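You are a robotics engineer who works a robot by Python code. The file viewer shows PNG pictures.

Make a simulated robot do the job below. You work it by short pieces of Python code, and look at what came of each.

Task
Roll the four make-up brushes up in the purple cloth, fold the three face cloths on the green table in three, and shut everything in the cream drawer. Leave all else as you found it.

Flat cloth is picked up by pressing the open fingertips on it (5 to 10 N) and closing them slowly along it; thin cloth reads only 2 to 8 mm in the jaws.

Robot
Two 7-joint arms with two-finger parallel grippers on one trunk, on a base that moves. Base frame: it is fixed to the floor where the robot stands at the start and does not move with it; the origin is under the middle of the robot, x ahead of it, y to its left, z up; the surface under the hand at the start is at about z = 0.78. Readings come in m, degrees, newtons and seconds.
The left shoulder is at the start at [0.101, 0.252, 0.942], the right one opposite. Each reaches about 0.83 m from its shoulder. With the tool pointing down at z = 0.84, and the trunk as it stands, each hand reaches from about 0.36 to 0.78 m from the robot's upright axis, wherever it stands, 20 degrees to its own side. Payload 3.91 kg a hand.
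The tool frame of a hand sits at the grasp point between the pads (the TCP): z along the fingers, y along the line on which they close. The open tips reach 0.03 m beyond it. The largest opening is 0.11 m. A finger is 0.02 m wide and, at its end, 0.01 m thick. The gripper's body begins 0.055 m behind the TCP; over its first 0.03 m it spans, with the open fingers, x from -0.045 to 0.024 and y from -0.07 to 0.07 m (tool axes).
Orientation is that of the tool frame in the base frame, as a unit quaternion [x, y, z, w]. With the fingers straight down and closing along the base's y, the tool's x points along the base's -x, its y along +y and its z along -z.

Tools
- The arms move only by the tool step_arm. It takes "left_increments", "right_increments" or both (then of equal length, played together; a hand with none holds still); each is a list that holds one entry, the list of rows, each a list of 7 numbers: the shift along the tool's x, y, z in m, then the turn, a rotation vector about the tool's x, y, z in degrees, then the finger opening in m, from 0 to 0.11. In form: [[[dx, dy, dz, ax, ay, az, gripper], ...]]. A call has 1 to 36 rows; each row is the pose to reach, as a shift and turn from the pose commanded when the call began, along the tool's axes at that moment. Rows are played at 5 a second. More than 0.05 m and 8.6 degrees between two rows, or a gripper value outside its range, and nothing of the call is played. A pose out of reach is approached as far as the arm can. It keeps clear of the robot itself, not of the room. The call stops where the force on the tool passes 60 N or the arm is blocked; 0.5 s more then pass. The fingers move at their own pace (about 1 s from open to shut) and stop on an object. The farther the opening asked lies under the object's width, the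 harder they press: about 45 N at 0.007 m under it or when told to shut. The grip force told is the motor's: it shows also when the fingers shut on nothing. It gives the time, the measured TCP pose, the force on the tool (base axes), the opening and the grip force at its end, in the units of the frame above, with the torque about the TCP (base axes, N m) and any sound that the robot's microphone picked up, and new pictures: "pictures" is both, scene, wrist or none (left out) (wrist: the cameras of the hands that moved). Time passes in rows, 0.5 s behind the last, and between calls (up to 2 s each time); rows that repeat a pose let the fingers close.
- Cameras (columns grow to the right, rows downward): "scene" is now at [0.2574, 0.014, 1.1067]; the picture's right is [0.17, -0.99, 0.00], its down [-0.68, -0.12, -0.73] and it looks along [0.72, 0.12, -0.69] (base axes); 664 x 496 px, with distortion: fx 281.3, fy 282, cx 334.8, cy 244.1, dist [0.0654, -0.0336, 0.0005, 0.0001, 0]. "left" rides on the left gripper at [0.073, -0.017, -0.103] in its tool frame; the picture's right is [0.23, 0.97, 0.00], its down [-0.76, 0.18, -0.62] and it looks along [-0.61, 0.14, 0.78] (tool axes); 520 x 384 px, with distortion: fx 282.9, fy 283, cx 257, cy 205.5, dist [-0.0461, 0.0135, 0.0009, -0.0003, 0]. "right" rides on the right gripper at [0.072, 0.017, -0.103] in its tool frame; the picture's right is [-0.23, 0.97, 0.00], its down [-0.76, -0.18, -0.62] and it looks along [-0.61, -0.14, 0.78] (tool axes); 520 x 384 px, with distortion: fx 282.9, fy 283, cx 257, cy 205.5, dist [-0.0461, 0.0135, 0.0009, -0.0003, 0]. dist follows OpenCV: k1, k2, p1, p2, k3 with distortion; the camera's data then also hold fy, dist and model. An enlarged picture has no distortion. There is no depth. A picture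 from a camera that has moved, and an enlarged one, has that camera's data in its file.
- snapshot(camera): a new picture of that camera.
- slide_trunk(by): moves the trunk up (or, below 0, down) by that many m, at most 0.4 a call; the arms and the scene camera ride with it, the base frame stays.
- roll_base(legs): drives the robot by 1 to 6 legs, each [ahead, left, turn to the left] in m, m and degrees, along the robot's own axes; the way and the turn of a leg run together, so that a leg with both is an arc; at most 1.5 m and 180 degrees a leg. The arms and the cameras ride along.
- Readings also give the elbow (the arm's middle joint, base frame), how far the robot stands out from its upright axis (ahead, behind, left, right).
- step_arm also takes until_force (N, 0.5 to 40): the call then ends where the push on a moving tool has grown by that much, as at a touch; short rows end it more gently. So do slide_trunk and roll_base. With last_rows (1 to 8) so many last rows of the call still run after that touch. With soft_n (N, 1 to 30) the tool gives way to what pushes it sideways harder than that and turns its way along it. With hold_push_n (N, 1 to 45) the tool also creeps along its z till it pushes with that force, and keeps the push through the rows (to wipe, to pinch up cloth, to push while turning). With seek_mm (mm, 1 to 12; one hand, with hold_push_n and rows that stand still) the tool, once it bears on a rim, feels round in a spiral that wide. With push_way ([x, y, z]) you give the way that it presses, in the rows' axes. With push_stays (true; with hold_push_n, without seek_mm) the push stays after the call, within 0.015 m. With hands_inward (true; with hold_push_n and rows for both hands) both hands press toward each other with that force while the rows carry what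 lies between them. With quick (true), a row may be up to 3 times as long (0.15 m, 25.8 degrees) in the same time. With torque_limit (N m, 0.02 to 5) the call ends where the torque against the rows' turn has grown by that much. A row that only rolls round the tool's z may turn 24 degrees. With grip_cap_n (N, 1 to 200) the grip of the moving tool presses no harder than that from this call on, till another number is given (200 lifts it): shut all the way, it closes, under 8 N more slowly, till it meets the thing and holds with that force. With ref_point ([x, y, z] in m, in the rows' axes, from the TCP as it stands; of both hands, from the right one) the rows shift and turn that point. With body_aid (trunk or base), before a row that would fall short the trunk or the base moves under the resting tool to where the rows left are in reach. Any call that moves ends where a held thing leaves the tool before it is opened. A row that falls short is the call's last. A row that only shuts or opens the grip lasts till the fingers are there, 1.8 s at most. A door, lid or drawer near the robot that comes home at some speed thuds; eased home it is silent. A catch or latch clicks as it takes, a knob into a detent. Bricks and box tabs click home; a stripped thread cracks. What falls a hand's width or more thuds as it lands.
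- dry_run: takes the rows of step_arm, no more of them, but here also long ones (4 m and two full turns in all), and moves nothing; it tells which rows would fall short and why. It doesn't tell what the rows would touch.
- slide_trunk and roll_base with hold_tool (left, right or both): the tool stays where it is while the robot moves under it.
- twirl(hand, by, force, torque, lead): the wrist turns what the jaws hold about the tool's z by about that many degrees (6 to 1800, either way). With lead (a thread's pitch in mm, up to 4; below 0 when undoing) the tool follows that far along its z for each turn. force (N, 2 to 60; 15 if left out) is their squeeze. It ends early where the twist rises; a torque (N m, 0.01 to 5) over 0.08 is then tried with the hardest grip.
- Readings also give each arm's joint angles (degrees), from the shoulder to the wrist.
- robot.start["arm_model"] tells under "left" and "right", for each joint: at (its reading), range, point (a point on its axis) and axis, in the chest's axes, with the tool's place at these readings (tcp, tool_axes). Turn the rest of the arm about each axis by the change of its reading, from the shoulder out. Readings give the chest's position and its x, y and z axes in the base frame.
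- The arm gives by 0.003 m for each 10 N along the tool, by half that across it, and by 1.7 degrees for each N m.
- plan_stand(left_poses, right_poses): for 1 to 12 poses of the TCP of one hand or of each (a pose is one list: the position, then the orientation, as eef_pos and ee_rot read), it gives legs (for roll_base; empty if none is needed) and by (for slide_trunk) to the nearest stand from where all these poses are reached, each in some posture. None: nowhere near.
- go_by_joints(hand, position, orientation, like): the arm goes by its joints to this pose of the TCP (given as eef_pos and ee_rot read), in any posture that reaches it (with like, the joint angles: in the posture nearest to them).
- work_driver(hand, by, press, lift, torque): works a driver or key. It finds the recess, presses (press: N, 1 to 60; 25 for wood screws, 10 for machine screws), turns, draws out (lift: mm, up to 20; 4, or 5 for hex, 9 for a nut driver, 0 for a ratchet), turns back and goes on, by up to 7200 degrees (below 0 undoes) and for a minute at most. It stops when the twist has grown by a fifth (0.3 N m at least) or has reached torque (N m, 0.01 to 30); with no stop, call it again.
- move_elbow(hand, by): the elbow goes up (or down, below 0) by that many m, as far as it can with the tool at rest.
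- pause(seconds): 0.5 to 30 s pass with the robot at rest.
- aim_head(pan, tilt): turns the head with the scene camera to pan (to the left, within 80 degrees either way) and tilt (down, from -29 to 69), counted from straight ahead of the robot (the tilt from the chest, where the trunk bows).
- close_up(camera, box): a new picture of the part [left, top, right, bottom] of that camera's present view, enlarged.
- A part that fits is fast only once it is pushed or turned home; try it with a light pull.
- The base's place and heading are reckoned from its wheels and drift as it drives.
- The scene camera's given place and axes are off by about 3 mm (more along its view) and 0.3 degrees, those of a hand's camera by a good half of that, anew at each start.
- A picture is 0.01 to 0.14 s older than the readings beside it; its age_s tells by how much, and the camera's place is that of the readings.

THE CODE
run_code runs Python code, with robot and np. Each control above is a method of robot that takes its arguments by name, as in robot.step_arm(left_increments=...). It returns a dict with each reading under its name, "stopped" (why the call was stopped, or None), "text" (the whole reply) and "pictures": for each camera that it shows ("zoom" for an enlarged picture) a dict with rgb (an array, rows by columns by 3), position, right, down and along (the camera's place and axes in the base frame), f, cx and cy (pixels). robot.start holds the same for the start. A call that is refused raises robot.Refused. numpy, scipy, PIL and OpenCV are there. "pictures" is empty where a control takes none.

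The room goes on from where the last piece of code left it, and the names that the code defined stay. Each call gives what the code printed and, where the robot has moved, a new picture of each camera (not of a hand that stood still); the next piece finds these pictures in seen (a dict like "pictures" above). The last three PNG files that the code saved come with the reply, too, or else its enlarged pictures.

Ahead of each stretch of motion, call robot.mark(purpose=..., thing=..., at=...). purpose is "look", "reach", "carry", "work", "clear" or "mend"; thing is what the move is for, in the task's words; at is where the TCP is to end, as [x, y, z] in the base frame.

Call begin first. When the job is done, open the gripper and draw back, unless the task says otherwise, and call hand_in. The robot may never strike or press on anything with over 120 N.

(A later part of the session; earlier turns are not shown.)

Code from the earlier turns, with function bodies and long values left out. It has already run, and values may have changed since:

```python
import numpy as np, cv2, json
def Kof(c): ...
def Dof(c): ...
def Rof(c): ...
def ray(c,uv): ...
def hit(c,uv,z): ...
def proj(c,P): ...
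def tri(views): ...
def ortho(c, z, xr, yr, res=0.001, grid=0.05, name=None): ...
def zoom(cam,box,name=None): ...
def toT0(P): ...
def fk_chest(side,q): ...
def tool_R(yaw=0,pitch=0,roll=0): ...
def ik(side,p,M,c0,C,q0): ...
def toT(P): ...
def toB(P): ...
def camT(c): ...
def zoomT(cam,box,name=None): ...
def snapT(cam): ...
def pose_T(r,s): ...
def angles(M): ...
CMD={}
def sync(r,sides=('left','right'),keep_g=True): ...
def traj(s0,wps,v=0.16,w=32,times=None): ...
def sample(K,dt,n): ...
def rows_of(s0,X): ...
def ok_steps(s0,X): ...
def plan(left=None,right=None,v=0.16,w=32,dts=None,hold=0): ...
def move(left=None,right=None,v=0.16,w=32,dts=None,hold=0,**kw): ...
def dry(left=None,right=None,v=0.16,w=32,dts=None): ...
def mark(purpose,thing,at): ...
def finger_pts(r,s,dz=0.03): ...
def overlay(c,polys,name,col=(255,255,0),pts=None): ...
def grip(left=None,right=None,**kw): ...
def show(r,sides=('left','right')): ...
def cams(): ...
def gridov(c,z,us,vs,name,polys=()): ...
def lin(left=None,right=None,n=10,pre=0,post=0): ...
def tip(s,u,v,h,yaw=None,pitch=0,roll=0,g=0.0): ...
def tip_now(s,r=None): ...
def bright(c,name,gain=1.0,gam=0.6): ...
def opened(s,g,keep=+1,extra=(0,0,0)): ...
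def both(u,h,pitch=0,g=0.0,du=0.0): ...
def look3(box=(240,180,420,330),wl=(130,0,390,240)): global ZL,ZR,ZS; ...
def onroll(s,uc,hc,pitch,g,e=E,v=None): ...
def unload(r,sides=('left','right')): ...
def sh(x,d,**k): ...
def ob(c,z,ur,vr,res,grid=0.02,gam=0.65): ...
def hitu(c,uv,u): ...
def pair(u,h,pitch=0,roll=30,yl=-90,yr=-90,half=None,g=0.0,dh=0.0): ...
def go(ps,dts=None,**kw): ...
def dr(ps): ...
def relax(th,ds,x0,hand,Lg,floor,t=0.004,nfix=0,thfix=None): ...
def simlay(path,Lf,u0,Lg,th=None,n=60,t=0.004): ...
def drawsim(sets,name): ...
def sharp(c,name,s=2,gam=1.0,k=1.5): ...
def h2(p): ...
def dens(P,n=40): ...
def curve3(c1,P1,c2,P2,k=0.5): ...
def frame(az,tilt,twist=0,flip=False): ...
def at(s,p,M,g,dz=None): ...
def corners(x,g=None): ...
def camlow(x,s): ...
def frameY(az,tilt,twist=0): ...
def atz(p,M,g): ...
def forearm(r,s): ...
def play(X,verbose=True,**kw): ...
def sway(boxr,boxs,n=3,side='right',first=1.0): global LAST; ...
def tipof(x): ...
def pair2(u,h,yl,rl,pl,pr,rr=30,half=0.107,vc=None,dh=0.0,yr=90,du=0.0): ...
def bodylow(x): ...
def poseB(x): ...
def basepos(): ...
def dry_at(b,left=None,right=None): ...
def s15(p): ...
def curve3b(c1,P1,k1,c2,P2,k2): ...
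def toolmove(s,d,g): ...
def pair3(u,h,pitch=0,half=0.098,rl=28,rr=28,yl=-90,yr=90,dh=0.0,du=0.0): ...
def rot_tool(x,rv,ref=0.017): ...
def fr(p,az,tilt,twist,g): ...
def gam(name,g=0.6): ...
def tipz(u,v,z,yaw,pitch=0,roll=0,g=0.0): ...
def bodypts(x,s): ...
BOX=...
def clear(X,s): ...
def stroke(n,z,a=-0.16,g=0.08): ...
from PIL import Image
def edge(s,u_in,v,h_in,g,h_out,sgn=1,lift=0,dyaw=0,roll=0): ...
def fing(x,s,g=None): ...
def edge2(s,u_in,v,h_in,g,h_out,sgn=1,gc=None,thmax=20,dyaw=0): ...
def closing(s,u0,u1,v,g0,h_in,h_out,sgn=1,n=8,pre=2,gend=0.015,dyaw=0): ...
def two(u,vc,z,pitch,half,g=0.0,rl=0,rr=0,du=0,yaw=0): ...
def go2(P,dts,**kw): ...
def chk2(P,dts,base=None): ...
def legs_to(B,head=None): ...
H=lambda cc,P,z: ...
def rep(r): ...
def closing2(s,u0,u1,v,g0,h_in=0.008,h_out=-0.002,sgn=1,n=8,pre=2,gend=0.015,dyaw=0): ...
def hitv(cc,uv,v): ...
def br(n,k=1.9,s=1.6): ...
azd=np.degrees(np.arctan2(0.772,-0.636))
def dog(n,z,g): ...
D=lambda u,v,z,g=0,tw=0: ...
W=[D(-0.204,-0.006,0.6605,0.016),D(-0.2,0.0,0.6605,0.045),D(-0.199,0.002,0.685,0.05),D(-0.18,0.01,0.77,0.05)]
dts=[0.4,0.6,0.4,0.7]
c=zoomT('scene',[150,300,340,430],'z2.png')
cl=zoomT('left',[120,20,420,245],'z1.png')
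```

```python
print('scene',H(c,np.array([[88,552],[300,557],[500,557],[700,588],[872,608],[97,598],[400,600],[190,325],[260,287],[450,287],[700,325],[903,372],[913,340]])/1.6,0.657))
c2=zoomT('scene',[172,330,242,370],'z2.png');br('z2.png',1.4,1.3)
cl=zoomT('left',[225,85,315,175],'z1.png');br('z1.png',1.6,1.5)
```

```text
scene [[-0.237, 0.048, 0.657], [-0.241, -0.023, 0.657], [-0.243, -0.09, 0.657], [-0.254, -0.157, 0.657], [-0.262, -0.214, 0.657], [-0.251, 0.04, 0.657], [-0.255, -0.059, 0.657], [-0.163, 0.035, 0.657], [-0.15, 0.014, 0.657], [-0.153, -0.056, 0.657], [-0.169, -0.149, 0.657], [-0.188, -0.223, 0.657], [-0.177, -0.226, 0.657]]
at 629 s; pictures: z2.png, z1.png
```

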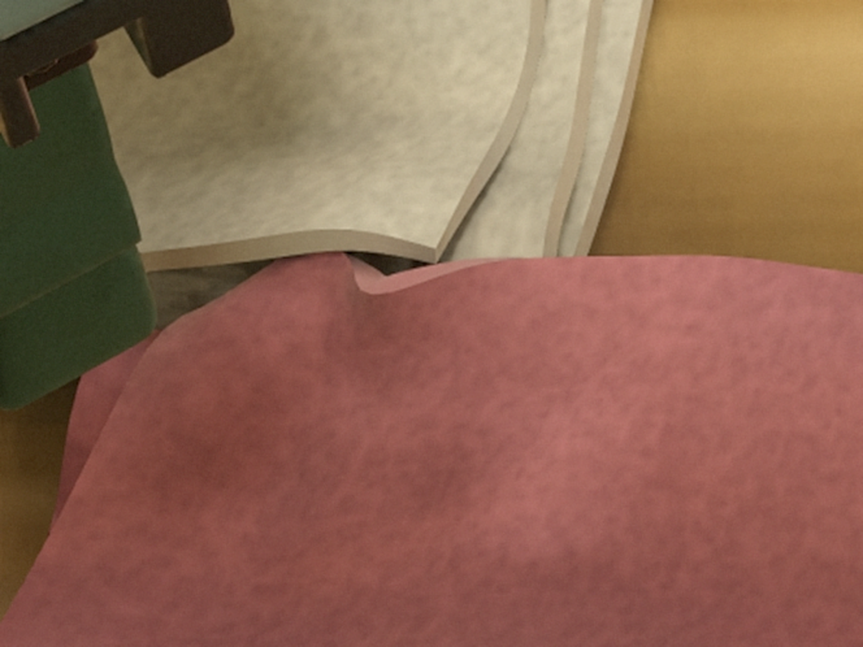

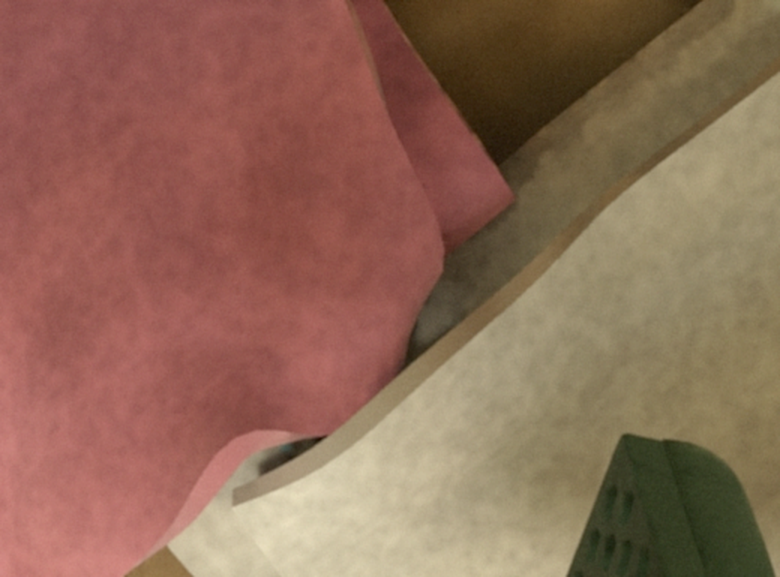

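```python
r=move(left=[D(-0.192,-0.03,0.672,0.05)])
r=play(lin(left=D(-0.192,-0.03,0.654,0.05),n=4,post=1),until_force=2.5)
sync(r,('left',));z0=tipof(CMD['left'])[2];print(z0)
W=[D(-0.21,-0.029,z0-0.0003,0.05),D(-0.21,-0.029,z0+0.001,0.05),D(-0.205,-0.03,0.70,0.05),tipz(-0.15,-0.07,0.80,-70,-8,5,0.05),tipz(-0.12,-0.12,0.876,-90,0,0,0.05)]
dts=[0.7,0.2,0.5,0.8,0.8]
print(clear(plan(left=W,dts=dts)['left'],'left'))
r=move(left=W,dts=dts,pictures='both')
c=zoomT('scene',[150,300,340,430],'z2.png');br('z2.png',1.5,1.6)
```

```text
left p [-0.1867 -0.0363  0.7011] ang [-51.5 -10.   12.4] F [-0.4  0.2  0.3] gap 0.0503 gf 0.1 q [ 101   45 -103  115   72  -86   26]
  t 630.8 stopped:  ['stops so far: 1']
left p [-0.1866 -0.0358  0.6852] ang [-51.5 -10.   12.4] F [-0.1  0.4  2.3] gap 0.0503 gf 0.1 q [  99   44 -104  113   70  -85   25]
  t 632.5 stopped: stopped in row 5 (left hand): the force on the tool changed by as much as was asked; the commanded pose now li ['stops so far: 1']
0.6563465881567027
{'table': 0.085, 'front': 0.012, 'wallR': 0.119, 'wallL': 0.245, 'back': 0.129, 'lowbody': 0.725}
left p [-0.1201 -0.1203  0.9057] ang [-90.   -0.2   0. ] F [-0.2  0.4  0.2] gap 0.0503 gf 0.1 q [120  40 -87 118  90 -93 -11]
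  t 635.8 stopped:  ['stops so far: 1']
at 636 s; pictures: scene, left, z2.png
```

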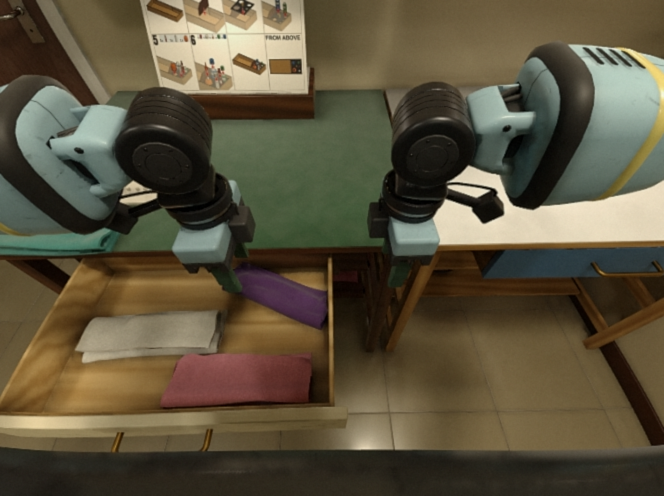

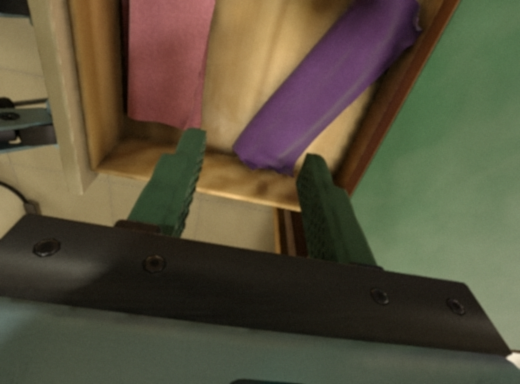

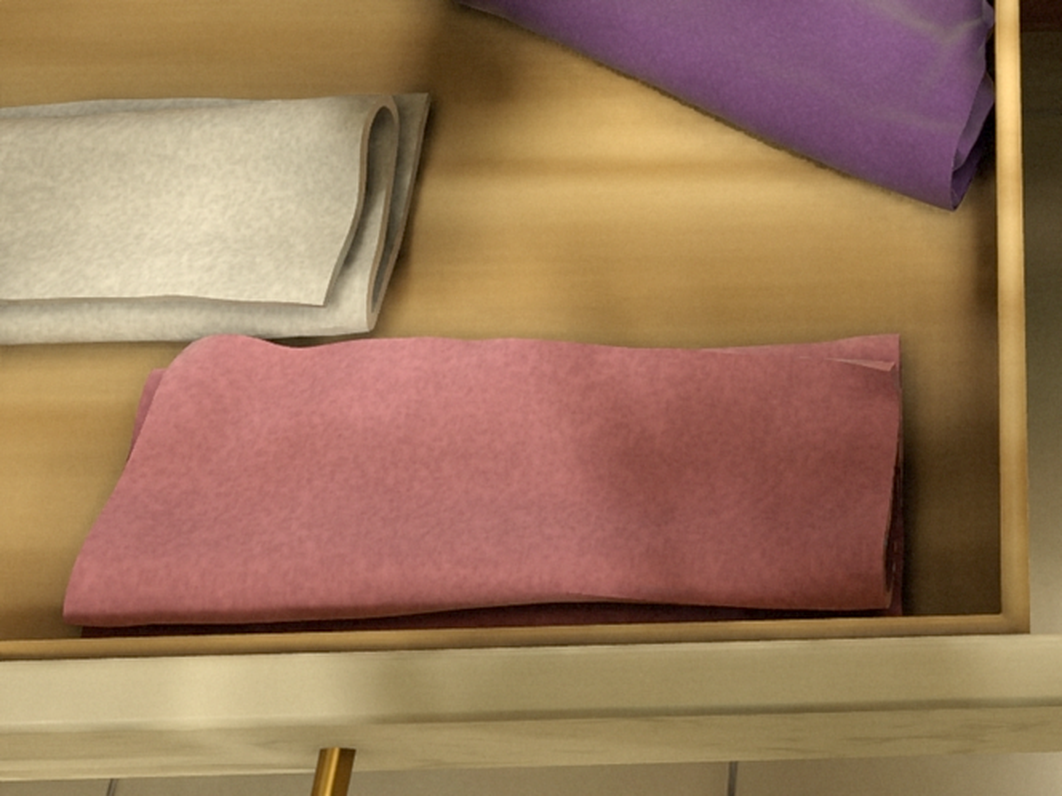

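```python
pl=edge('left',0.05,0.415,0.008,0.015,-0.002,sgn=-1);pr=edge('right',0.05,0.215,0.008,0.015,-0.002,sgn=-1)
print(pl)
R3=[two(-0.06,0.125,0.80,40,0.1),two(-0.005,0.125,0.715,50,0.1,rl=6),two(-0.05,0.125,0.66,35,0.1,rl=6)]
for p in R3: print(clear([p[0]],'left'),clear([p[1]],'right'))
for B in [(-0.52,0.28),(-0.51,0.30),(-0.52,0.22)]:
    print(B);dry_at(B,left=[pl],right=[pr]);dry_at(B,left=[p[0] for p in R3],right=[p[1] for p in R3])
```

```text
[  0.0689   0.415    0.8135 -90.     -23.5782   0.       0.015 ]
{'table': 0.055, 'front': 0.124, 'wallR': 0.438, 'wallL': 0.052, 'back': 0.106, 'lowbody': 0.82} {'table': 0.057, 'front': 0.127, 'wallR': 0.221, 'wallL': 0.205, 'back': 0.109, 'lowbody': 0.825}
{'table': 0.017, 'front': 0.093, 'wallR': 0.423, 'wallL': 0.011, 'back': 0.035, 'lowbody': 0.711} {'table': 0.015, 'front': 0.097, 'wallR': 0.183, 'wallL': 0.19, 'back': 0.035, 'lowbody': 0.721}
{'table': 0.037, 'front': 0.08, 'wallR': 0.417, 'wallL': 0.0, 'back': 0.078, 'lowbody': 0.685} {'table': 0.037, 'front': 0.084, 'wallR': 0.182, 'wallL': 0.19, 'back': 0.078, 'lowbody': 0.694}
(-0.52, 0.28)
7 rows; every row is in reach
15 rows; every row is in reach
(-0.51, 0.3)
7 rows; every row is in reach
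15 rows; every row is in reach
(-0.52, 0.22)
8 rows; right hand would fall short: row 7, 8 (row 7: the arm is stretched; short by 0.005 m and 1.0 degrees; the last pose is in reach with the trunk moved by -0.1 m; with body_aid the robot looks for a place from which the rows are in reach)
14 rows; every row is in reach
at 636 s; pictures: scene
```

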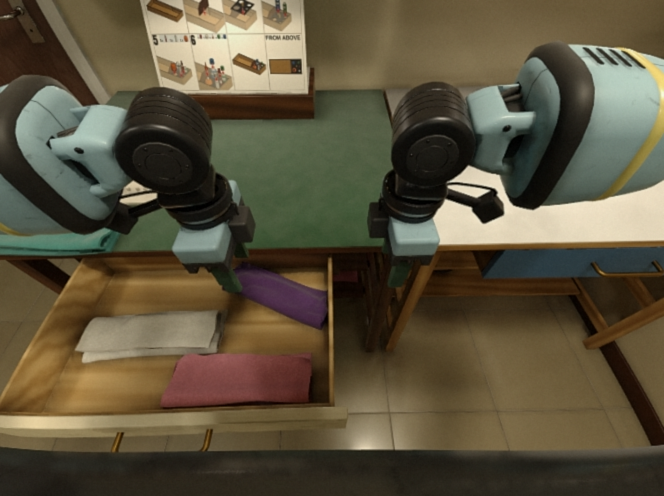

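```python
B=(-0.515,0.29)
mark('reach','teal face cloth',pl)
r=robot.roll_base(legs=legs_to(B));LAST=r;sync(r);print(r['stopped'],basepos(),r['robot x, y, heading'],CMD,r.get('sound'))
c=snapT('scene')
Image.fromarray(c['rgb']).resize((1328,992),Image.LANCZOS).save('s.png')
```

```text
None [-0.5232  0.2837] [-0.0632, 0.2487, 9.3] {'left': array([ -0.0766,   0.4179,   0.9053, -89.7409,  -0.1614,   0.015 ,   0.05  ]), 'right': array([-0.0761,  0.177 ,  0.9098, 90.0977, -0.0731,  0.0883,  0.05  ])} None
at 641 s; pictures: scene, right, left, s.png
```

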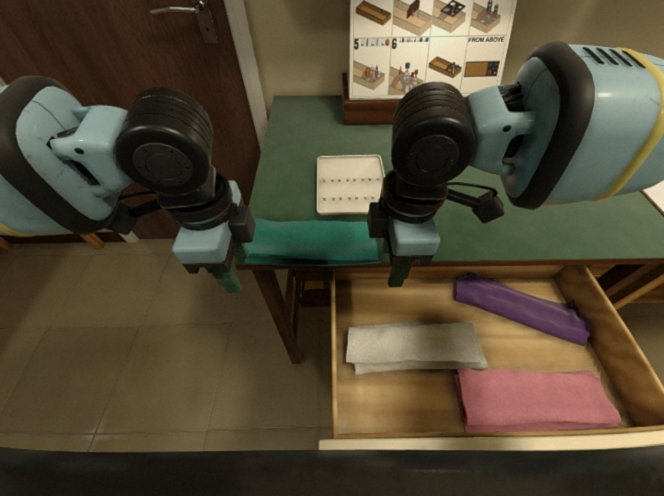

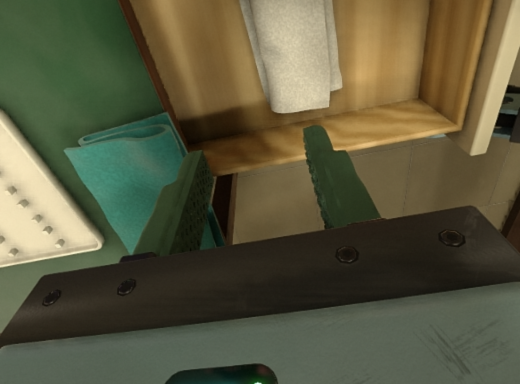

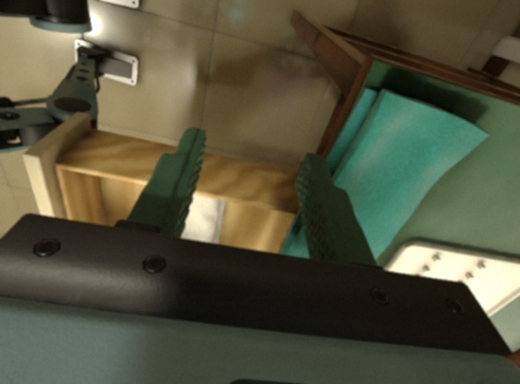

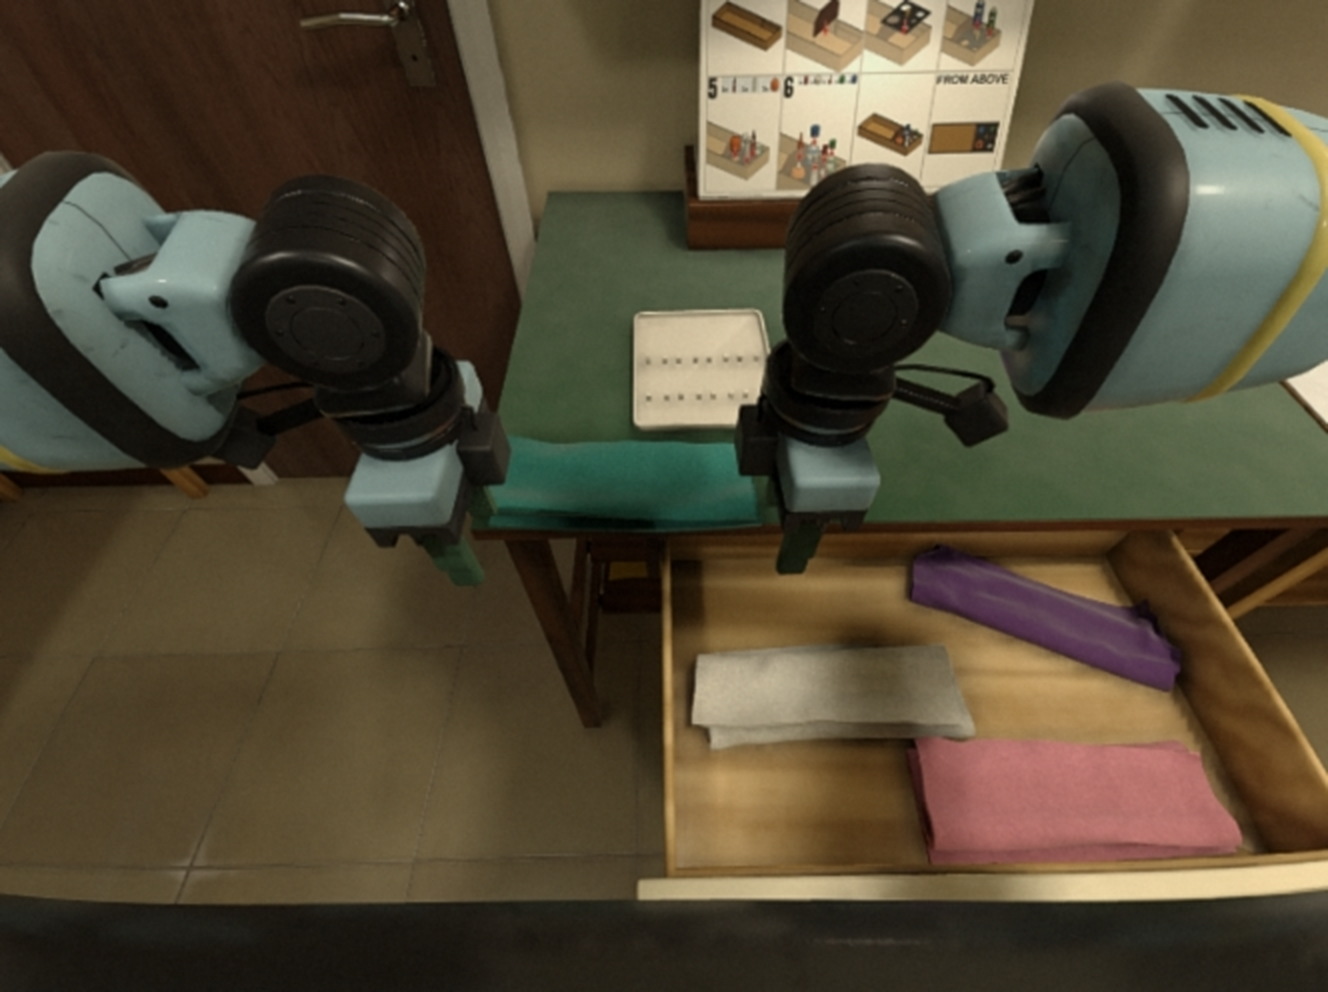

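```python
S=lambda P:np.array(P,float)/2-0.25
print('table edge',H(c,S([[474,532],[700,529],[1000,522],[1320,516]]),0.78))
print('white',H(c,S([[711,747],[974,735],[945,645],[697,654],[692,724]]),0.652))
print('left wall inner top',H(c,S([[668,545],[677,868]]),0.745),'roll',H(c,S([[912,600],[913,558],[940,548]]),0.655),'back floor',H(c,S([[700,561],[880,560]]),0.645))
cl=zoomT('left',[280,70,500,270],'z1.png');cr=zoomT('right',[40,90,240,260],'z2.png');c3=zoomT('scene',[230,180,400,290],'z3.png')
br('z1.png',1.4,1.3);br('z2.png',1.5,1.3);br('z3.png',1.5,1.3)
```

```text
table edge [[0.002, 0.459, 0.78], [-0.002, 0.235, 0.78], [-0.001, -0.063, 0.78], [-0.002, -0.379, 0.78]]
white [[-0.172, 0.23, 0.652], [-0.165, -0.03, 0.652], [-0.074, -0.033, 0.652], [-0.078, 0.238, 0.652], [-0.15, 0.247, 0.652]]
left wall inner top [[0.003, 0.267, 0.745], [-0.274, 0.268, 0.745]] roll [[-0.022, -0.012, 0.655], [0.034, -0.03, 0.655], [0.047, -0.066, 0.655]] back floor [[0.042, 0.227, 0.645], [0.038, 0.006, 0.645]]
at 641 s; pictures: z1.png, z2.png, z3.png
```

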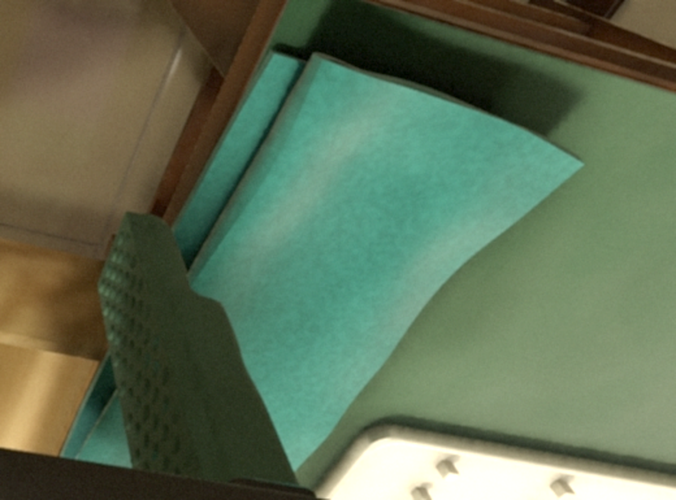

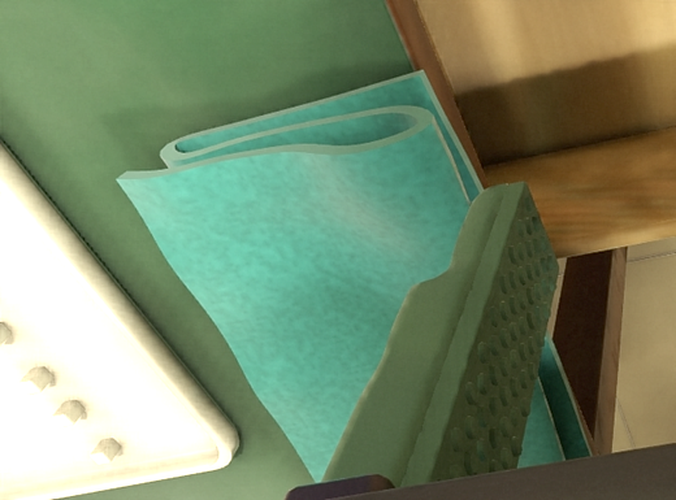

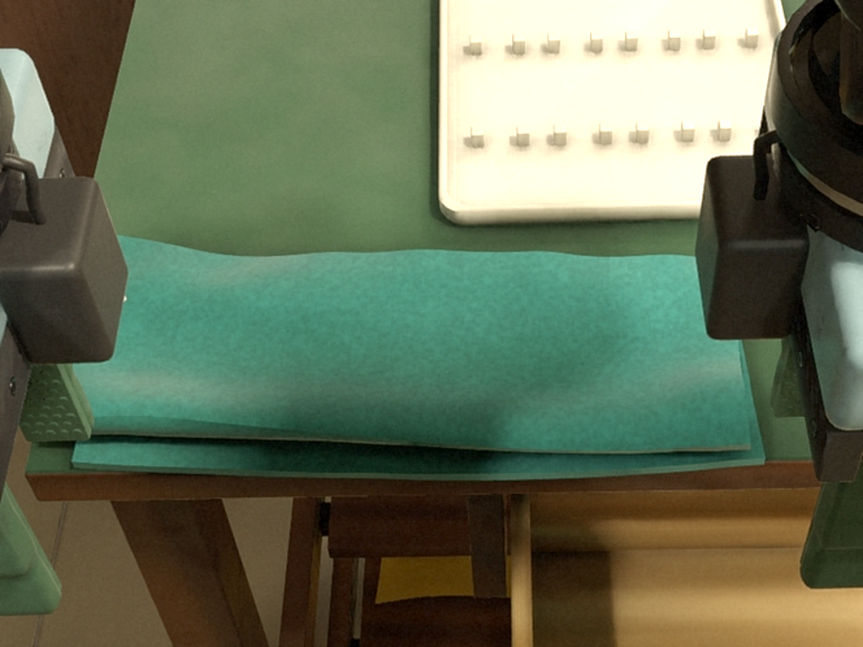

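```python
for z in (0.787,0.795):
    print('scene far',z,H(c3,np.array([[122,236],[200,251],[270,256],[430,250],[600,256],[695,256]])/1.3,z))
    print('left far',H(cl,np.array([[583,162],[500,232],[440,290],[380,370]])/1.3,z))
    print('right far',H(cr,np.array([[118,178],[165,260],[215,325],[260,400]])/1.3,z+0.0045),'nose',H(cr,np.array([[161,155]])/1.3,z+0.0045))
print('tray',H(c3,np.array([[460,218],[690,213]])/1.3,0.79),H(cr,np.array([[10,150],[120,290],[235,430]])/1.3,0.7945))
print('near',H(c3,np.array([[73,467],[420,477],[764,463]])/1.3,0.782),H(cl,np.array([[272,50],[315,55]])/1.3,0.787),H(cr,np.array([[422,70],[432,115]])/1.3,0.79))
```

```text
scene far 0.787 [[0.124, 0.441, 0.787], [0.114, 0.406, 0.787], [0.111, 0.375, 0.787], [0.112, 0.306, 0.787], [0.107, 0.232, 0.787], [0.105, 0.191, 0.787]]
left far [[0.12, 0.44, 0.787], [0.111, 0.409, 0.787], [0.105, 0.382, 0.787], [0.106, 0.339, 0.787]]
right far [[0.097, 0.176, 0.792], [0.101, 0.205, 0.792], [0.1, 0.232, 0.792], [0.104, 0.267, 0.792]] nose [[0.08, 0.172, 0.792]]
scene far 0.795 [[0.117, 0.438, 0.795], [0.107, 0.404, 0.795], [0.103, 0.373, 0.795], [0.105, 0.305, 0.795], [0.099, 0.233, 0.795], [0.098, 0.192, 0.795]]
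left far [[0.113, 0.441, 0.795], [0.104, 0.412, 0.795], [0.098, 0.386, 0.795], [0.099, 0.345, 0.795]]
right far [[0.09, 0.173, 0.8], [0.094, 0.201, 0.8], [0.093, 0.227, 0.8], [0.097, 0.261, 0.8]] nose [[0.073, 0.17, 0.8]]
tray [[0.128, 0.293, 0.79], [0.128, 0.191, 0.79]] [[0.119, 0.16, 0.794], [0.12, 0.21, 0.794], [0.119, 0.276, 0.794]]
near [[0.006, 0.444, 0.782], [-0.003, 0.308, 0.782], [-0.0, 0.174, 0.782]] [[0.0, 0.449, 0.787], [0.014, 0.45, 0.787]] [[-0.005, 0.166, 0.79], [-0.002, 0.179, 0.79]]
at 641 s; pictures: none, as the robot has not moved
```

```python
def closing2(s,u0,u1,v,g0,h_in=0.008,h_out=-0.002,sgn=1,n=8,pre=2,gend=0.015,dyaw=0,roll=0,dh=0):
    E=lambda u,g: edge(s,u,v,h_in,g,h_out,sgn,dyaw=dyaw,roll=roll,lift=dh)
    X=[E(u0,g0)]*pre+[E(u0+(u1-u0)*(i+1)/n,g0+(gend-g0)*(i+1)/n) for i in range(n)]
    for gc in (0.008,0,0):
        x=E(u1,gend);x[6]=gc;X.append(x)
    return np.array(X)
hl=edge('left',0.061,0.40,0.008,0.049,-0.002,-1,lift=0.026,roll=6);hr=edge('right',0.055,0.21,0.008,0.048,-0.002,-1,lift=0.026)
print(fing(hl,'left'),fing(hr,'right'))
WL=[sh(hl,[-0.03,0.003,0.03]),hl];WR=[sh(hr,[-0.03,-0.006,0.03]),hr]
dry(left=WL+[closing2('left',0.061,0.05,0.40,0.049,sgn=-1,roll=6)[-1]],right=WR+[closing2('right',0.055,0.044,0.21,0.048,sgn=-1)[-1]])
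r=move(left=WL,right=WR,pictures='wrist')
cl=zoomT('left',[160,40,420,235],'z1.png');cr=zoomT('right',[100,40,360,235],'z2.png');br('z1.png',1.4,1.3);br('z2.png',1.4,1.3)
```

```text
[[0.0511 0.3994 0.0357]
 [0.061  0.3996 0.034 ]
 [0.1093 0.4004 0.0257]
 [0.1191 0.4006 0.024 ]] [[0.0451 0.21   0.0357]
 [0.055  0.21   0.034 ]
 [0.1023 0.21   0.0257]
 [0.1121 0.21   0.024 ]]
10 rows; every row is in reach
left p [0.0897 0.3971 0.8401] ang [-90.4  -9.7   6. ] F [-0.4  0.1  0.2] gap 0.0503 gf 0.1 q [115  15 -91  59  90 -96 -44]
right p [0.0831 0.2101 0.8443] ang [ 90.2 -10.   -0.2] F [-0.1  0.5 -0.1] gap 0.0478 gf 0.1 q [119   5 -99  51 102 -89 -46]
  t 643.4 stopped:  ['stops so far: 1']
at 643 s; pictures: scene, right, left, z1.png, z2.png
```

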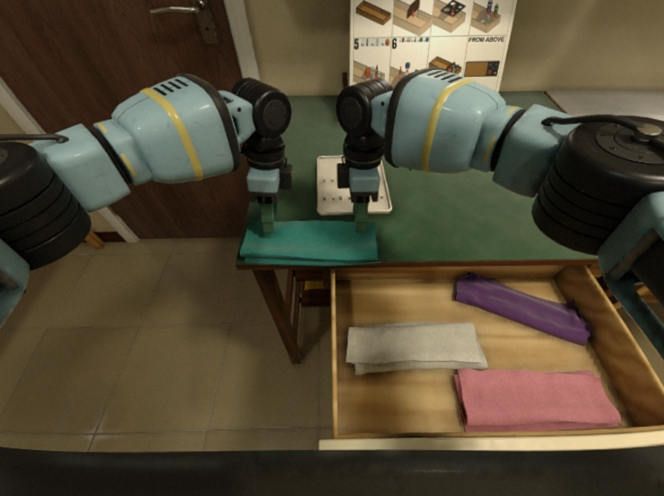

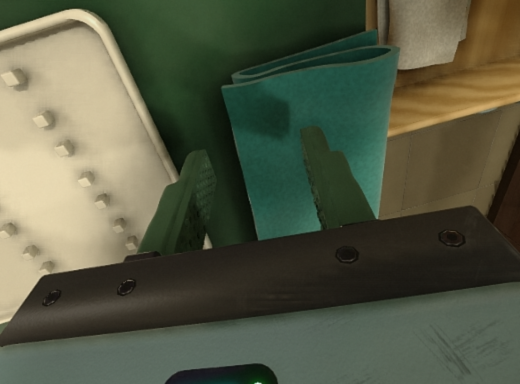

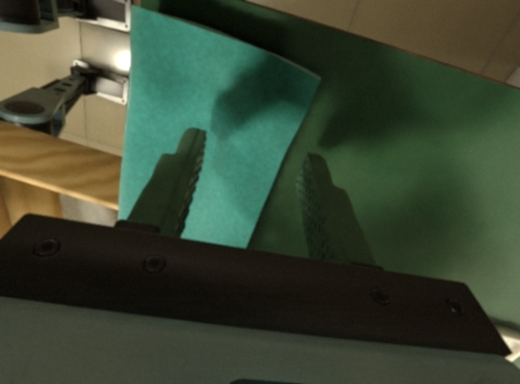

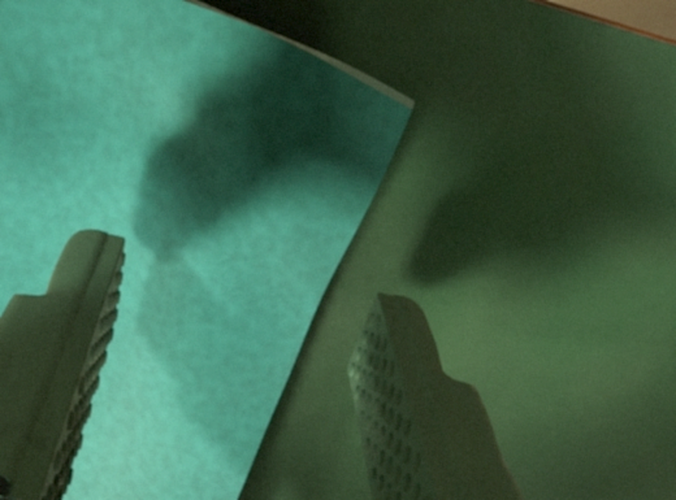

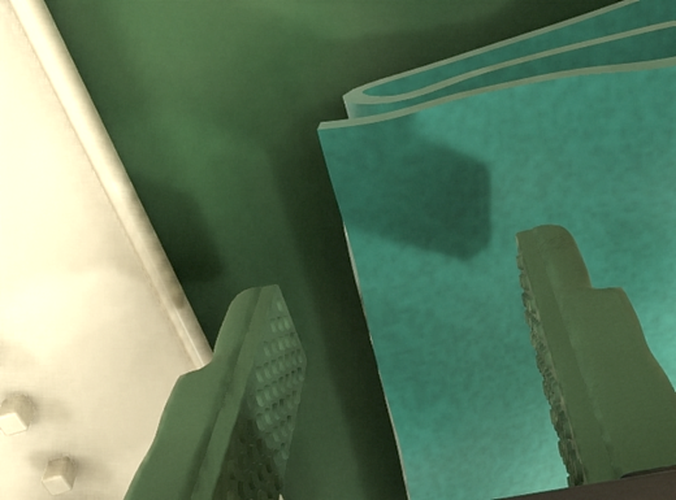

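```python
for z in (0.786,0.795):
    print('L',z,H(cl,np.array([[413,105],[360,220],[320,300],[275,420]])/1.3,z))
    print('R',z,H(cr,np.array([[319,127],[345,230],[372,340],[400,470],[344,95]])/1.3,z+0.0045),'tray',H(cr,np.array([[110,150],[165,260],[212,350]])/1.3,z+0.0045))
cr2=camT(seen['right']);cl2=camT(seen['left'])
```

```text
L 0.786 [[0.105, 0.444, 0.786], [0.102, 0.418, 0.786], [0.099, 0.397, 0.786], [0.097, 0.361, 0.786]]
R 0.786 [[0.085, 0.175, 0.79], [0.086, 0.198, 0.79], [0.087, 0.227, 0.79], [0.091, 0.272, 0.79], [0.078, 0.17, 0.79]] tray [[0.127, 0.168, 0.79], [0.127, 0.193, 0.79], [0.126, 0.217, 0.79]]
L 0.795 [[0.105, 0.444, 0.795], [0.102, 0.42, 0.795], [0.099, 0.4, 0.795], [0.097, 0.366, 0.795]]
R 0.795 [[0.085, 0.173, 0.8], [0.086, 0.194, 0.8], [0.087, 0.222, 0.8], [0.09, 0.264, 0.8], [0.078, 0.168, 0.8]] tray [[0.125, 0.166, 0.8], [0.124, 0.189, 0.8], [0.123, 0.213, 0.8]]
at 643 s; pictures: none, as the robot has not moved
```

```python
tl=edge('left',0.058,0.40,0.008,0.049,-0.002,-1,lift=0.0005,roll=6);tr=edge('right',0.049,0.21,0.008,0.048,-0.002,-1,lift=-0.0005)
mark('reach','teal face cloth',tl)
r=play(lin(left=tl,right=tr,n=6,post=1),until_force=4)
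rep(r)
sync(r)
X={'left':closing2('left',0.058,0.050,0.40,0.049,sgn=-1,roll=6,dh=0.001),'right':closing2('right',0.049,0.044,0.21,0.048,sgn=-1)}
if max(abs(r['left_force'][2]),abs(r['right_force'][2]))<7:
    r=play(X,hold_push_n=4,pictures='wrist')
    unload(r);rep(r)
cl=zoomT('left',[160,40,400,220],'z1.png');cr=zoomT('right',[120,50,360,230],'z2.png');br('z1.png',1.4,1.3);br('z2.png',1.4,1.3)
```

```text
left p [0.087  0.3966 0.8152] ang [-90.3  -9.5   6.2] F [0.5 0.  2.9] gap 0.0502 gf 0.1 q [113  15 -91  59  88 -94 -44]
right p [0.078  0.2099 0.8195] ang [90.2 -9.8 -0.2] F [1.1 0.2 1.7] gap 0.0478 gf 0.1 q [ 117    5 -100   52  100  -87  -46]
  t 645.3 stopped:  ['stops so far: 1']
left [[0.0474, 0.3993, 0.0106], [0.0573, 0.3995, 0.0089], [0.1068, 0.4001, 0.0006], [0.1166, 0.4003, -0.001]] [0.01, -0.05, 0.03]
right [[0.0395, 0.2096, 0.0102], [0.0494, 0.2097, 0.0085], [0.0965, 0.2098, 0.0004], [0.1063, 0.2099, -0.0013]] [-0.05, 0.01, 0.02]
left p [0.0681 0.3963 0.8168] ang [-89.8 -23.8   5.9] F [0.9 0.2 5.6] gap 0.007 gf 20.2 q [ 111    9  -90   45   94 -105  -50]
right p [0.0624 0.2107 0.8199] ang [ 89.7 -24.1   0.6] F [-2.1  1.3  6. ] gap 0.0072 gf 30.2 q [ 114   -3  -97   32  106 -100  -56]
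  t 648.4 stopped:  ['stops so far: 1']
left [[0.0436, 0.3985, 0.0139], [0.0528, 0.3989, 0.0099], [0.0592, 0.3993, 0.0071], [0.0683, 0.3997, 0.0031]] [0.0, -0.04, 0.02]
right [[0.0377, 0.211, 0.0126], [0.0469, 0.211, 0.0085], [0.0534, 0.211, 0.0055], [0.0626, 0.211, 0.0015]] [-0.08, 0.16, 0.01]
at 649 s; pictures: scene, right, left, z1.png, z2.png
```

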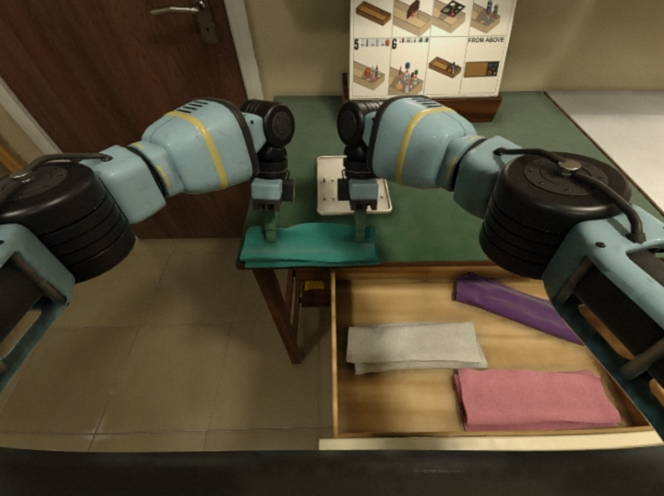

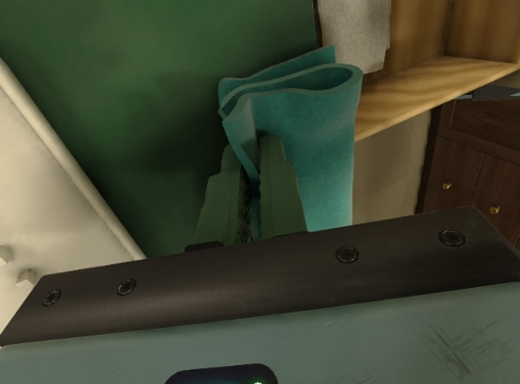

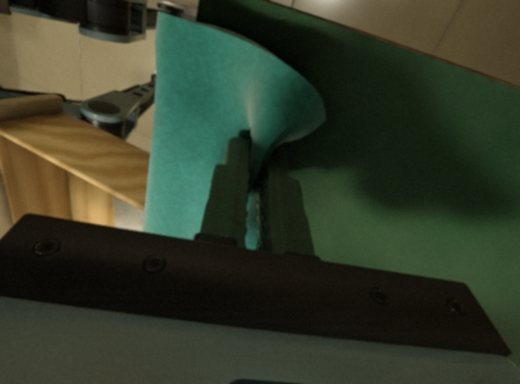

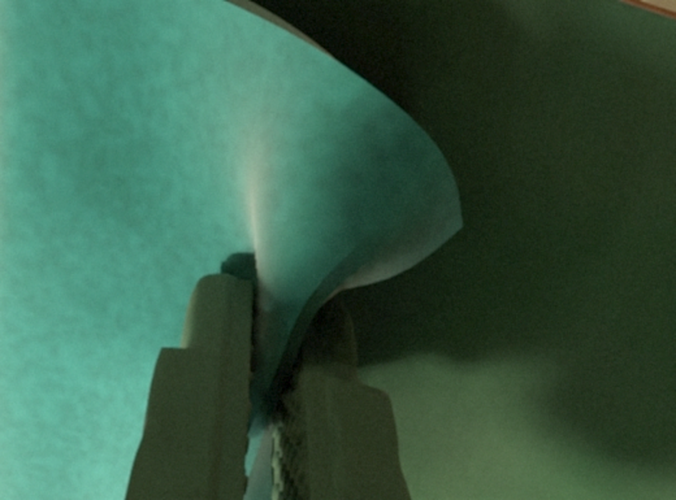

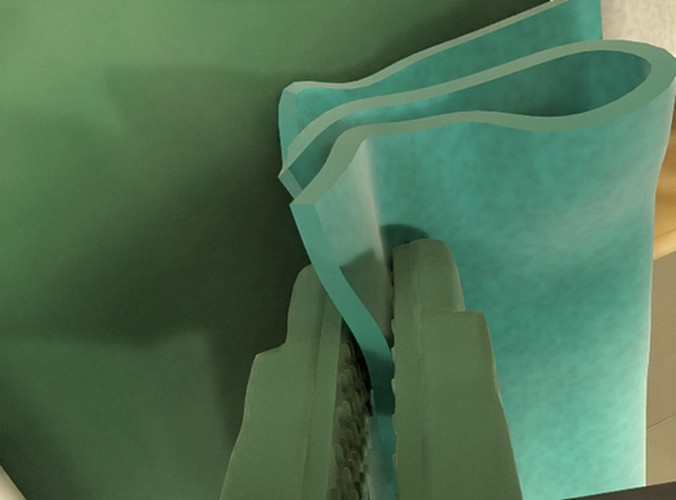

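```python
vt=0.305;ht=0.094
def twoT(u,vc,z,pitch,g=0.0,rl=6,rr=0,du=0.003,half=None): return two(u,vc,z,pitch,ht if half is None else half,g=g,rl=rl,rr=rr,du=du)
P=[twoT(0.052,vt,0.815,-21),twoT(0.045,vt,0.86,-12),twoT(0.025,vt-0.008,0.89,0)]
mark('carry','teal face cloth',P[-1][0])
r=go2(P,[0.6,0.6,0.6],pictures='both')
cl=zoomT('left',[160,0,400,200],'z1.png');cr=zoomT('right',[120,20,360,200],'z2.png');c3=zoomT('scene',[220,150,420,300],'z3.png');br('z1.png',1.4,1.3);br('z2.png',1.4,1.3);br('z3.png',1.4,1.3)
```

```text
left p [0.0296 0.3888 0.9203] ang [-89.8  -0.3   5.6] F [-0.2  0.1 -0.1] gap 0.0065 gf 17.5 q [121  25 -86  89  88 -99 -25]
right p [0.0221 0.2028 0.9251] ang [89.7 -0.4  0.3] F [ 0.   0.6 -0.5] gap 0.0062 gf 25.2 q [128  19 -95  85  97 -88 -25]
  t 650.7 stopped:  ['stops so far: 1']
at 654 s; pictures: scene, right, left, z1.png, z2.png, z3.png
```

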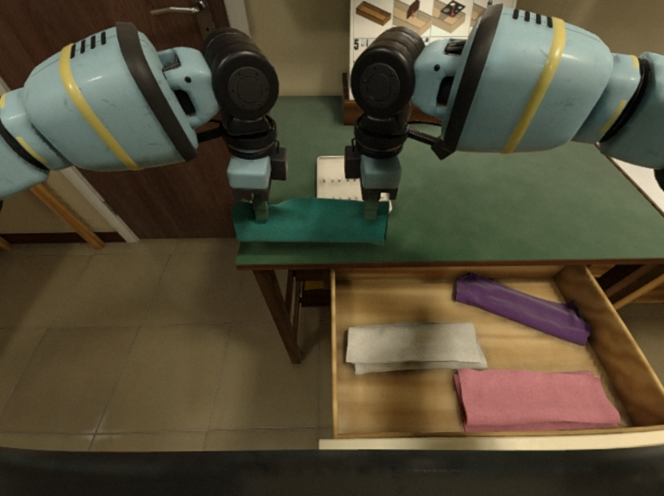

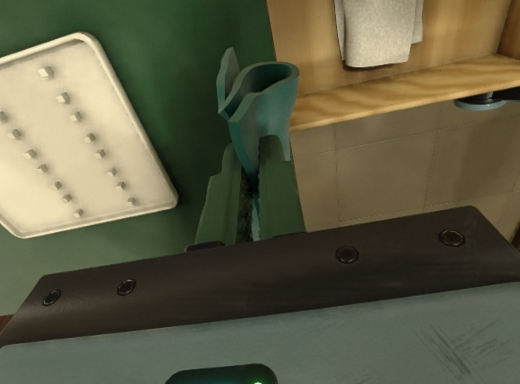

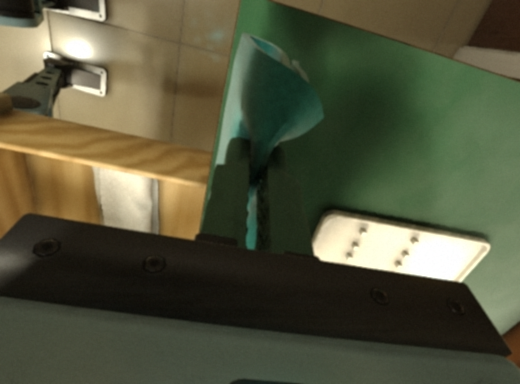

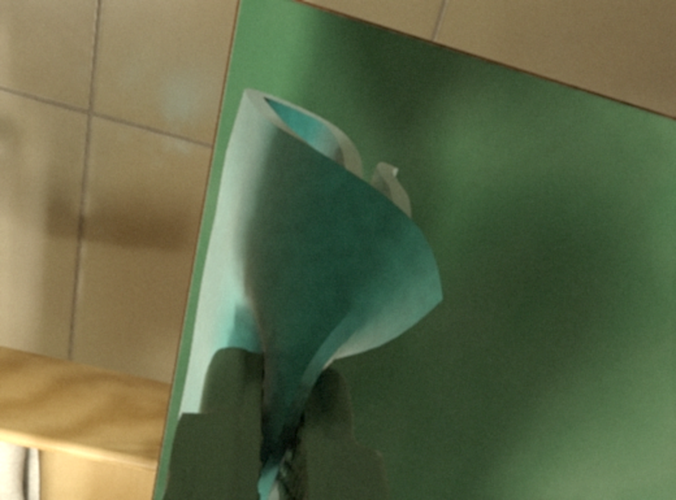

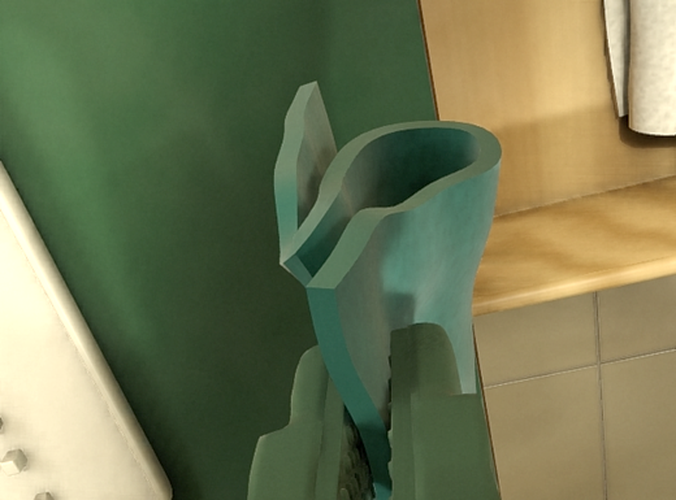

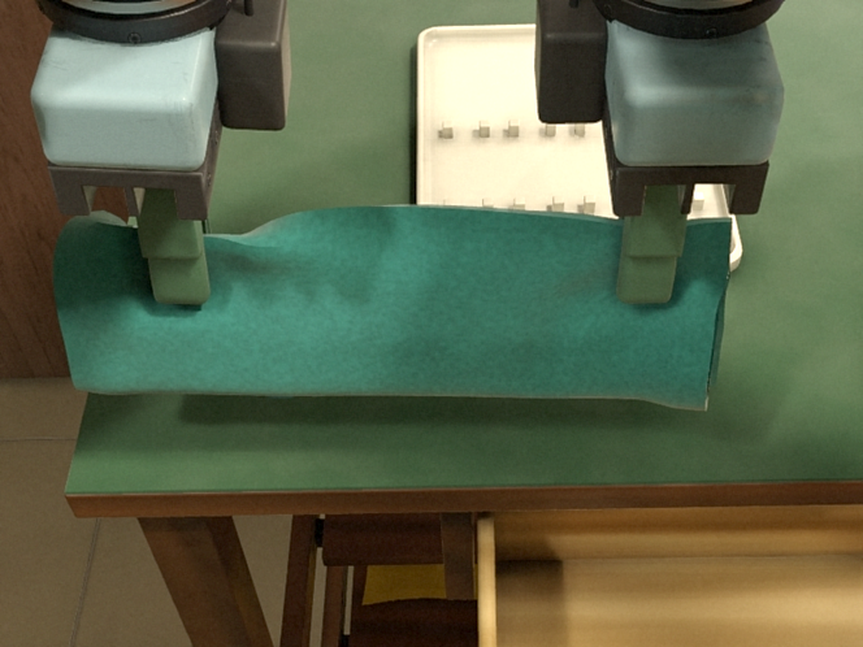

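```python
print(tri([(cr,np.array([480,135])/1.3),(c3,np.array([706,405])/1.3)]),tri([(cl,np.array([247,90])/1.3),(c3,np.array([78,388])/1.3)]),tip_now('left'),tip_now('right'))
BOX['wallL']=((-0.29,0.05),(0.263,0.279),(0.6,0.747))
vz=0.118
P1=[twoT(-0.04,0.22,0.885,14),twoT(-0.075,0.135,0.83,30),twoT(-0.05,vz,0.755,44),twoT(-0.014,vz,0.722,48)]
d1=[0.8,0.9,0.8,0.7]
P2=[twoT(-0.012,vz,0.700,48),twoT(-0.028,vz,0.682,42),twoT(-0.046,vz,0.668,34),twoT(-0.056,vz,0.659,27)]
d2=[0.5,0.5,0.5,0.5]
chk2(P1+P2,d1+d2)
for p in P1+P2: print(clear([p[0]],'left'),clear([p[1]],'right')['table'])
```

```text
(array([-0.0055,  0.1747,  0.8468]), array([0.0025, 0.0025])) (array([0.0111, 0.4427, 0.8472]), array([0.0029, 0.0029])) [0.0294 0.3917 0.1094] [0.0219 0.2029 0.1096]
{'table': 0.017, 'front': 0.086, 'wallR': 0.404, 'wallL': 0.006, 'back': 0.038, 'lowbody': 0.693} {'table': 0.018, 'front': 0.085, 'wallR': 0.181, 'wallL': 0.158, 'back': 0.044, 'lowbody': 0.703}
26 rows; every row is in reach
{'table': 0.108, 'front': 0.242, 'wallR': 0.551, 'wallL': 0.137, 'back': 0.155, 'lowbody': 0.945} 0.115
{'table': 0.079, 'front': 0.148, 'wallR': 0.448, 'wallL': 0.082, 'back': 0.132, 'lowbody': 0.864} 0.088
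{'table': 0.036, 'front': 0.092, 'wallR': 0.417, 'wallL': 0.037, 'back': 0.077, 'lowbody': 0.763} 0.042
{'table': 0.019, 'front': 0.102, 'wallR': 0.412, 'wallL': 0.028, 'back': 0.04, 'lowbody': 0.722} 0.022
{'table': 0.029, 'front': 0.088, 'wallR': 0.409, 'wallL': 0.011, 'back': 0.038, 'lowbody': 0.7} 0.03
{'table': 0.026, 'front': 0.087, 'wallR': 0.407, 'wallL': 0.006, 'back': 0.054, 'lowbody': 0.694} 0.035
{'table': 0.028, 'front': 0.094, 'wallR': 0.405, 'wallL': 0.008, 'back': 0.071, 'lowbody': 0.694} 0.035
{'table': 0.025, 'front': 0.095, 'wallR': 0.404, 'wallL': 0.011, 'back': 0.067, 'lowbody': 0.698} 0.031
at 654 s; pictures: scene
```

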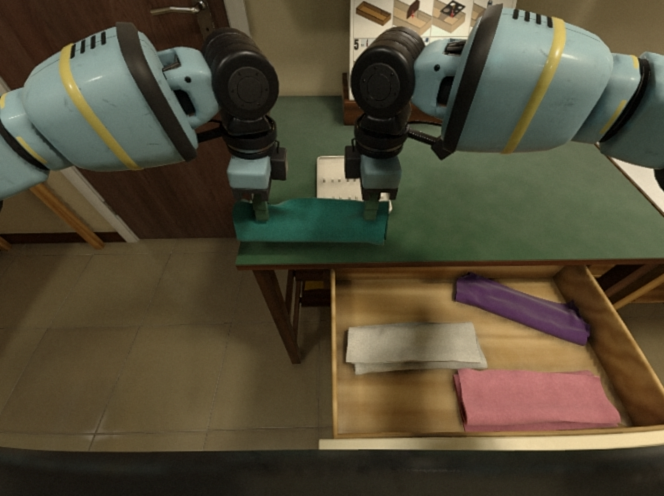

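```python
vz=0.113
T=lambda u,z,p,g=0.0,vc=None,rl=10: twoT(u,vz if vc is None else vc,z,p,g=g,rl=rl,rr=0,du=-0.001,half=0.0935)
P1=[T(-0.04,0.885,14,vc=0.22,rl=7),T(-0.075,0.83,28,vc=0.13,rl=8),T(-0.055,0.76,40),T(-0.024,0.715,44)]
d1=[0.8,0.9,0.8,0.8]
P2=[T(-0.021,0.688,40),T(-0.033,0.671,34),T(-0.044,0.66,28)]
d2=[0.6,0.5,0.5]
P3=[T(-0.054,0.666,26,0.025),T(-0.066,0.674,24,0.044),T(-0.088,0.695,20,0.046),T(-0.12,0.77,12,0.046)]
d3=[0.4,0.5,0.5,0.7]
chk2(P1+P2+P3,d1+d2+d3)
for p in P1+P2+P3: print(clear([p[0]],'left'),clear([p[1]],'right')['table'])
```

```text
{'table': 0.019, 'front': 0.082, 'wallR': 0.389, 'wallL': 0.017, 'back': 0.05, 'lowbody': 0.693} {'table': 0.017, 'front': 0.089, 'wallR': 0.177, 'wallL': 0.158, 'back': 0.048, 'lowbody': 0.706}
35 rows; every row is in reach
{'table': 0.109, 'front': 0.239, 'wallR': 0.55, 'wallL': 0.136, 'back': 0.156, 'lowbody': 0.945} 0.114
{'table': 0.082, 'front': 0.147, 'wallR': 0.441, 'wallL': 0.085, 'back': 0.134, 'lowbody': 0.866} 0.084
{'table': 0.044, 'front': 0.095, 'wallR': 0.408, 'wallL': 0.045, 'back': 0.086, 'lowbody': 0.772} 0.042
{'table': 0.032, 'front': 0.1, 'wallR': 0.398, 'wallL': 0.035, 'back': 0.054, 'lowbody': 0.72} 0.029
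{'table': 0.02, 'front': 0.099, 'wallR': 0.393, 'wallL': 0.023, 'back': 0.05, 'lowbody': 0.7} 0.028
{'table': 0.019, 'front': 0.102, 'wallR': 0.39, 'wallL': 0.019, 'back': 0.062, 'lowbody': 0.694} 0.018
{'table': 0.019, 'front': 0.101, 'wallR': 0.388, 'wallL': 0.018, 'back': 0.06, 'lowbody': 0.694} 0.017
{'table': 0.025, 'front': 0.095, 'wallR': 0.39, 'wallL': 0.026, 'back': 0.067, 'lowbody': 0.703} 0.023
{'table': 0.034, 'front': 0.087, 'wallR': 0.391, 'wallL': 0.036, 'back': 0.074, 'lowbody': 0.715} 0.032
{'table': 0.049, 'front': 0.082, 'wallR': 0.395, 'wallL': 0.043, 'back': 0.094, 'lowbody': 0.742} 0.051
{'table': 0.085, 'front': 0.101, 'wallR': 0.411, 'wallL': 0.048, 'back': 0.128, 'lowbody': 0.83} 0.083
at 654 s; pictures: scene
```

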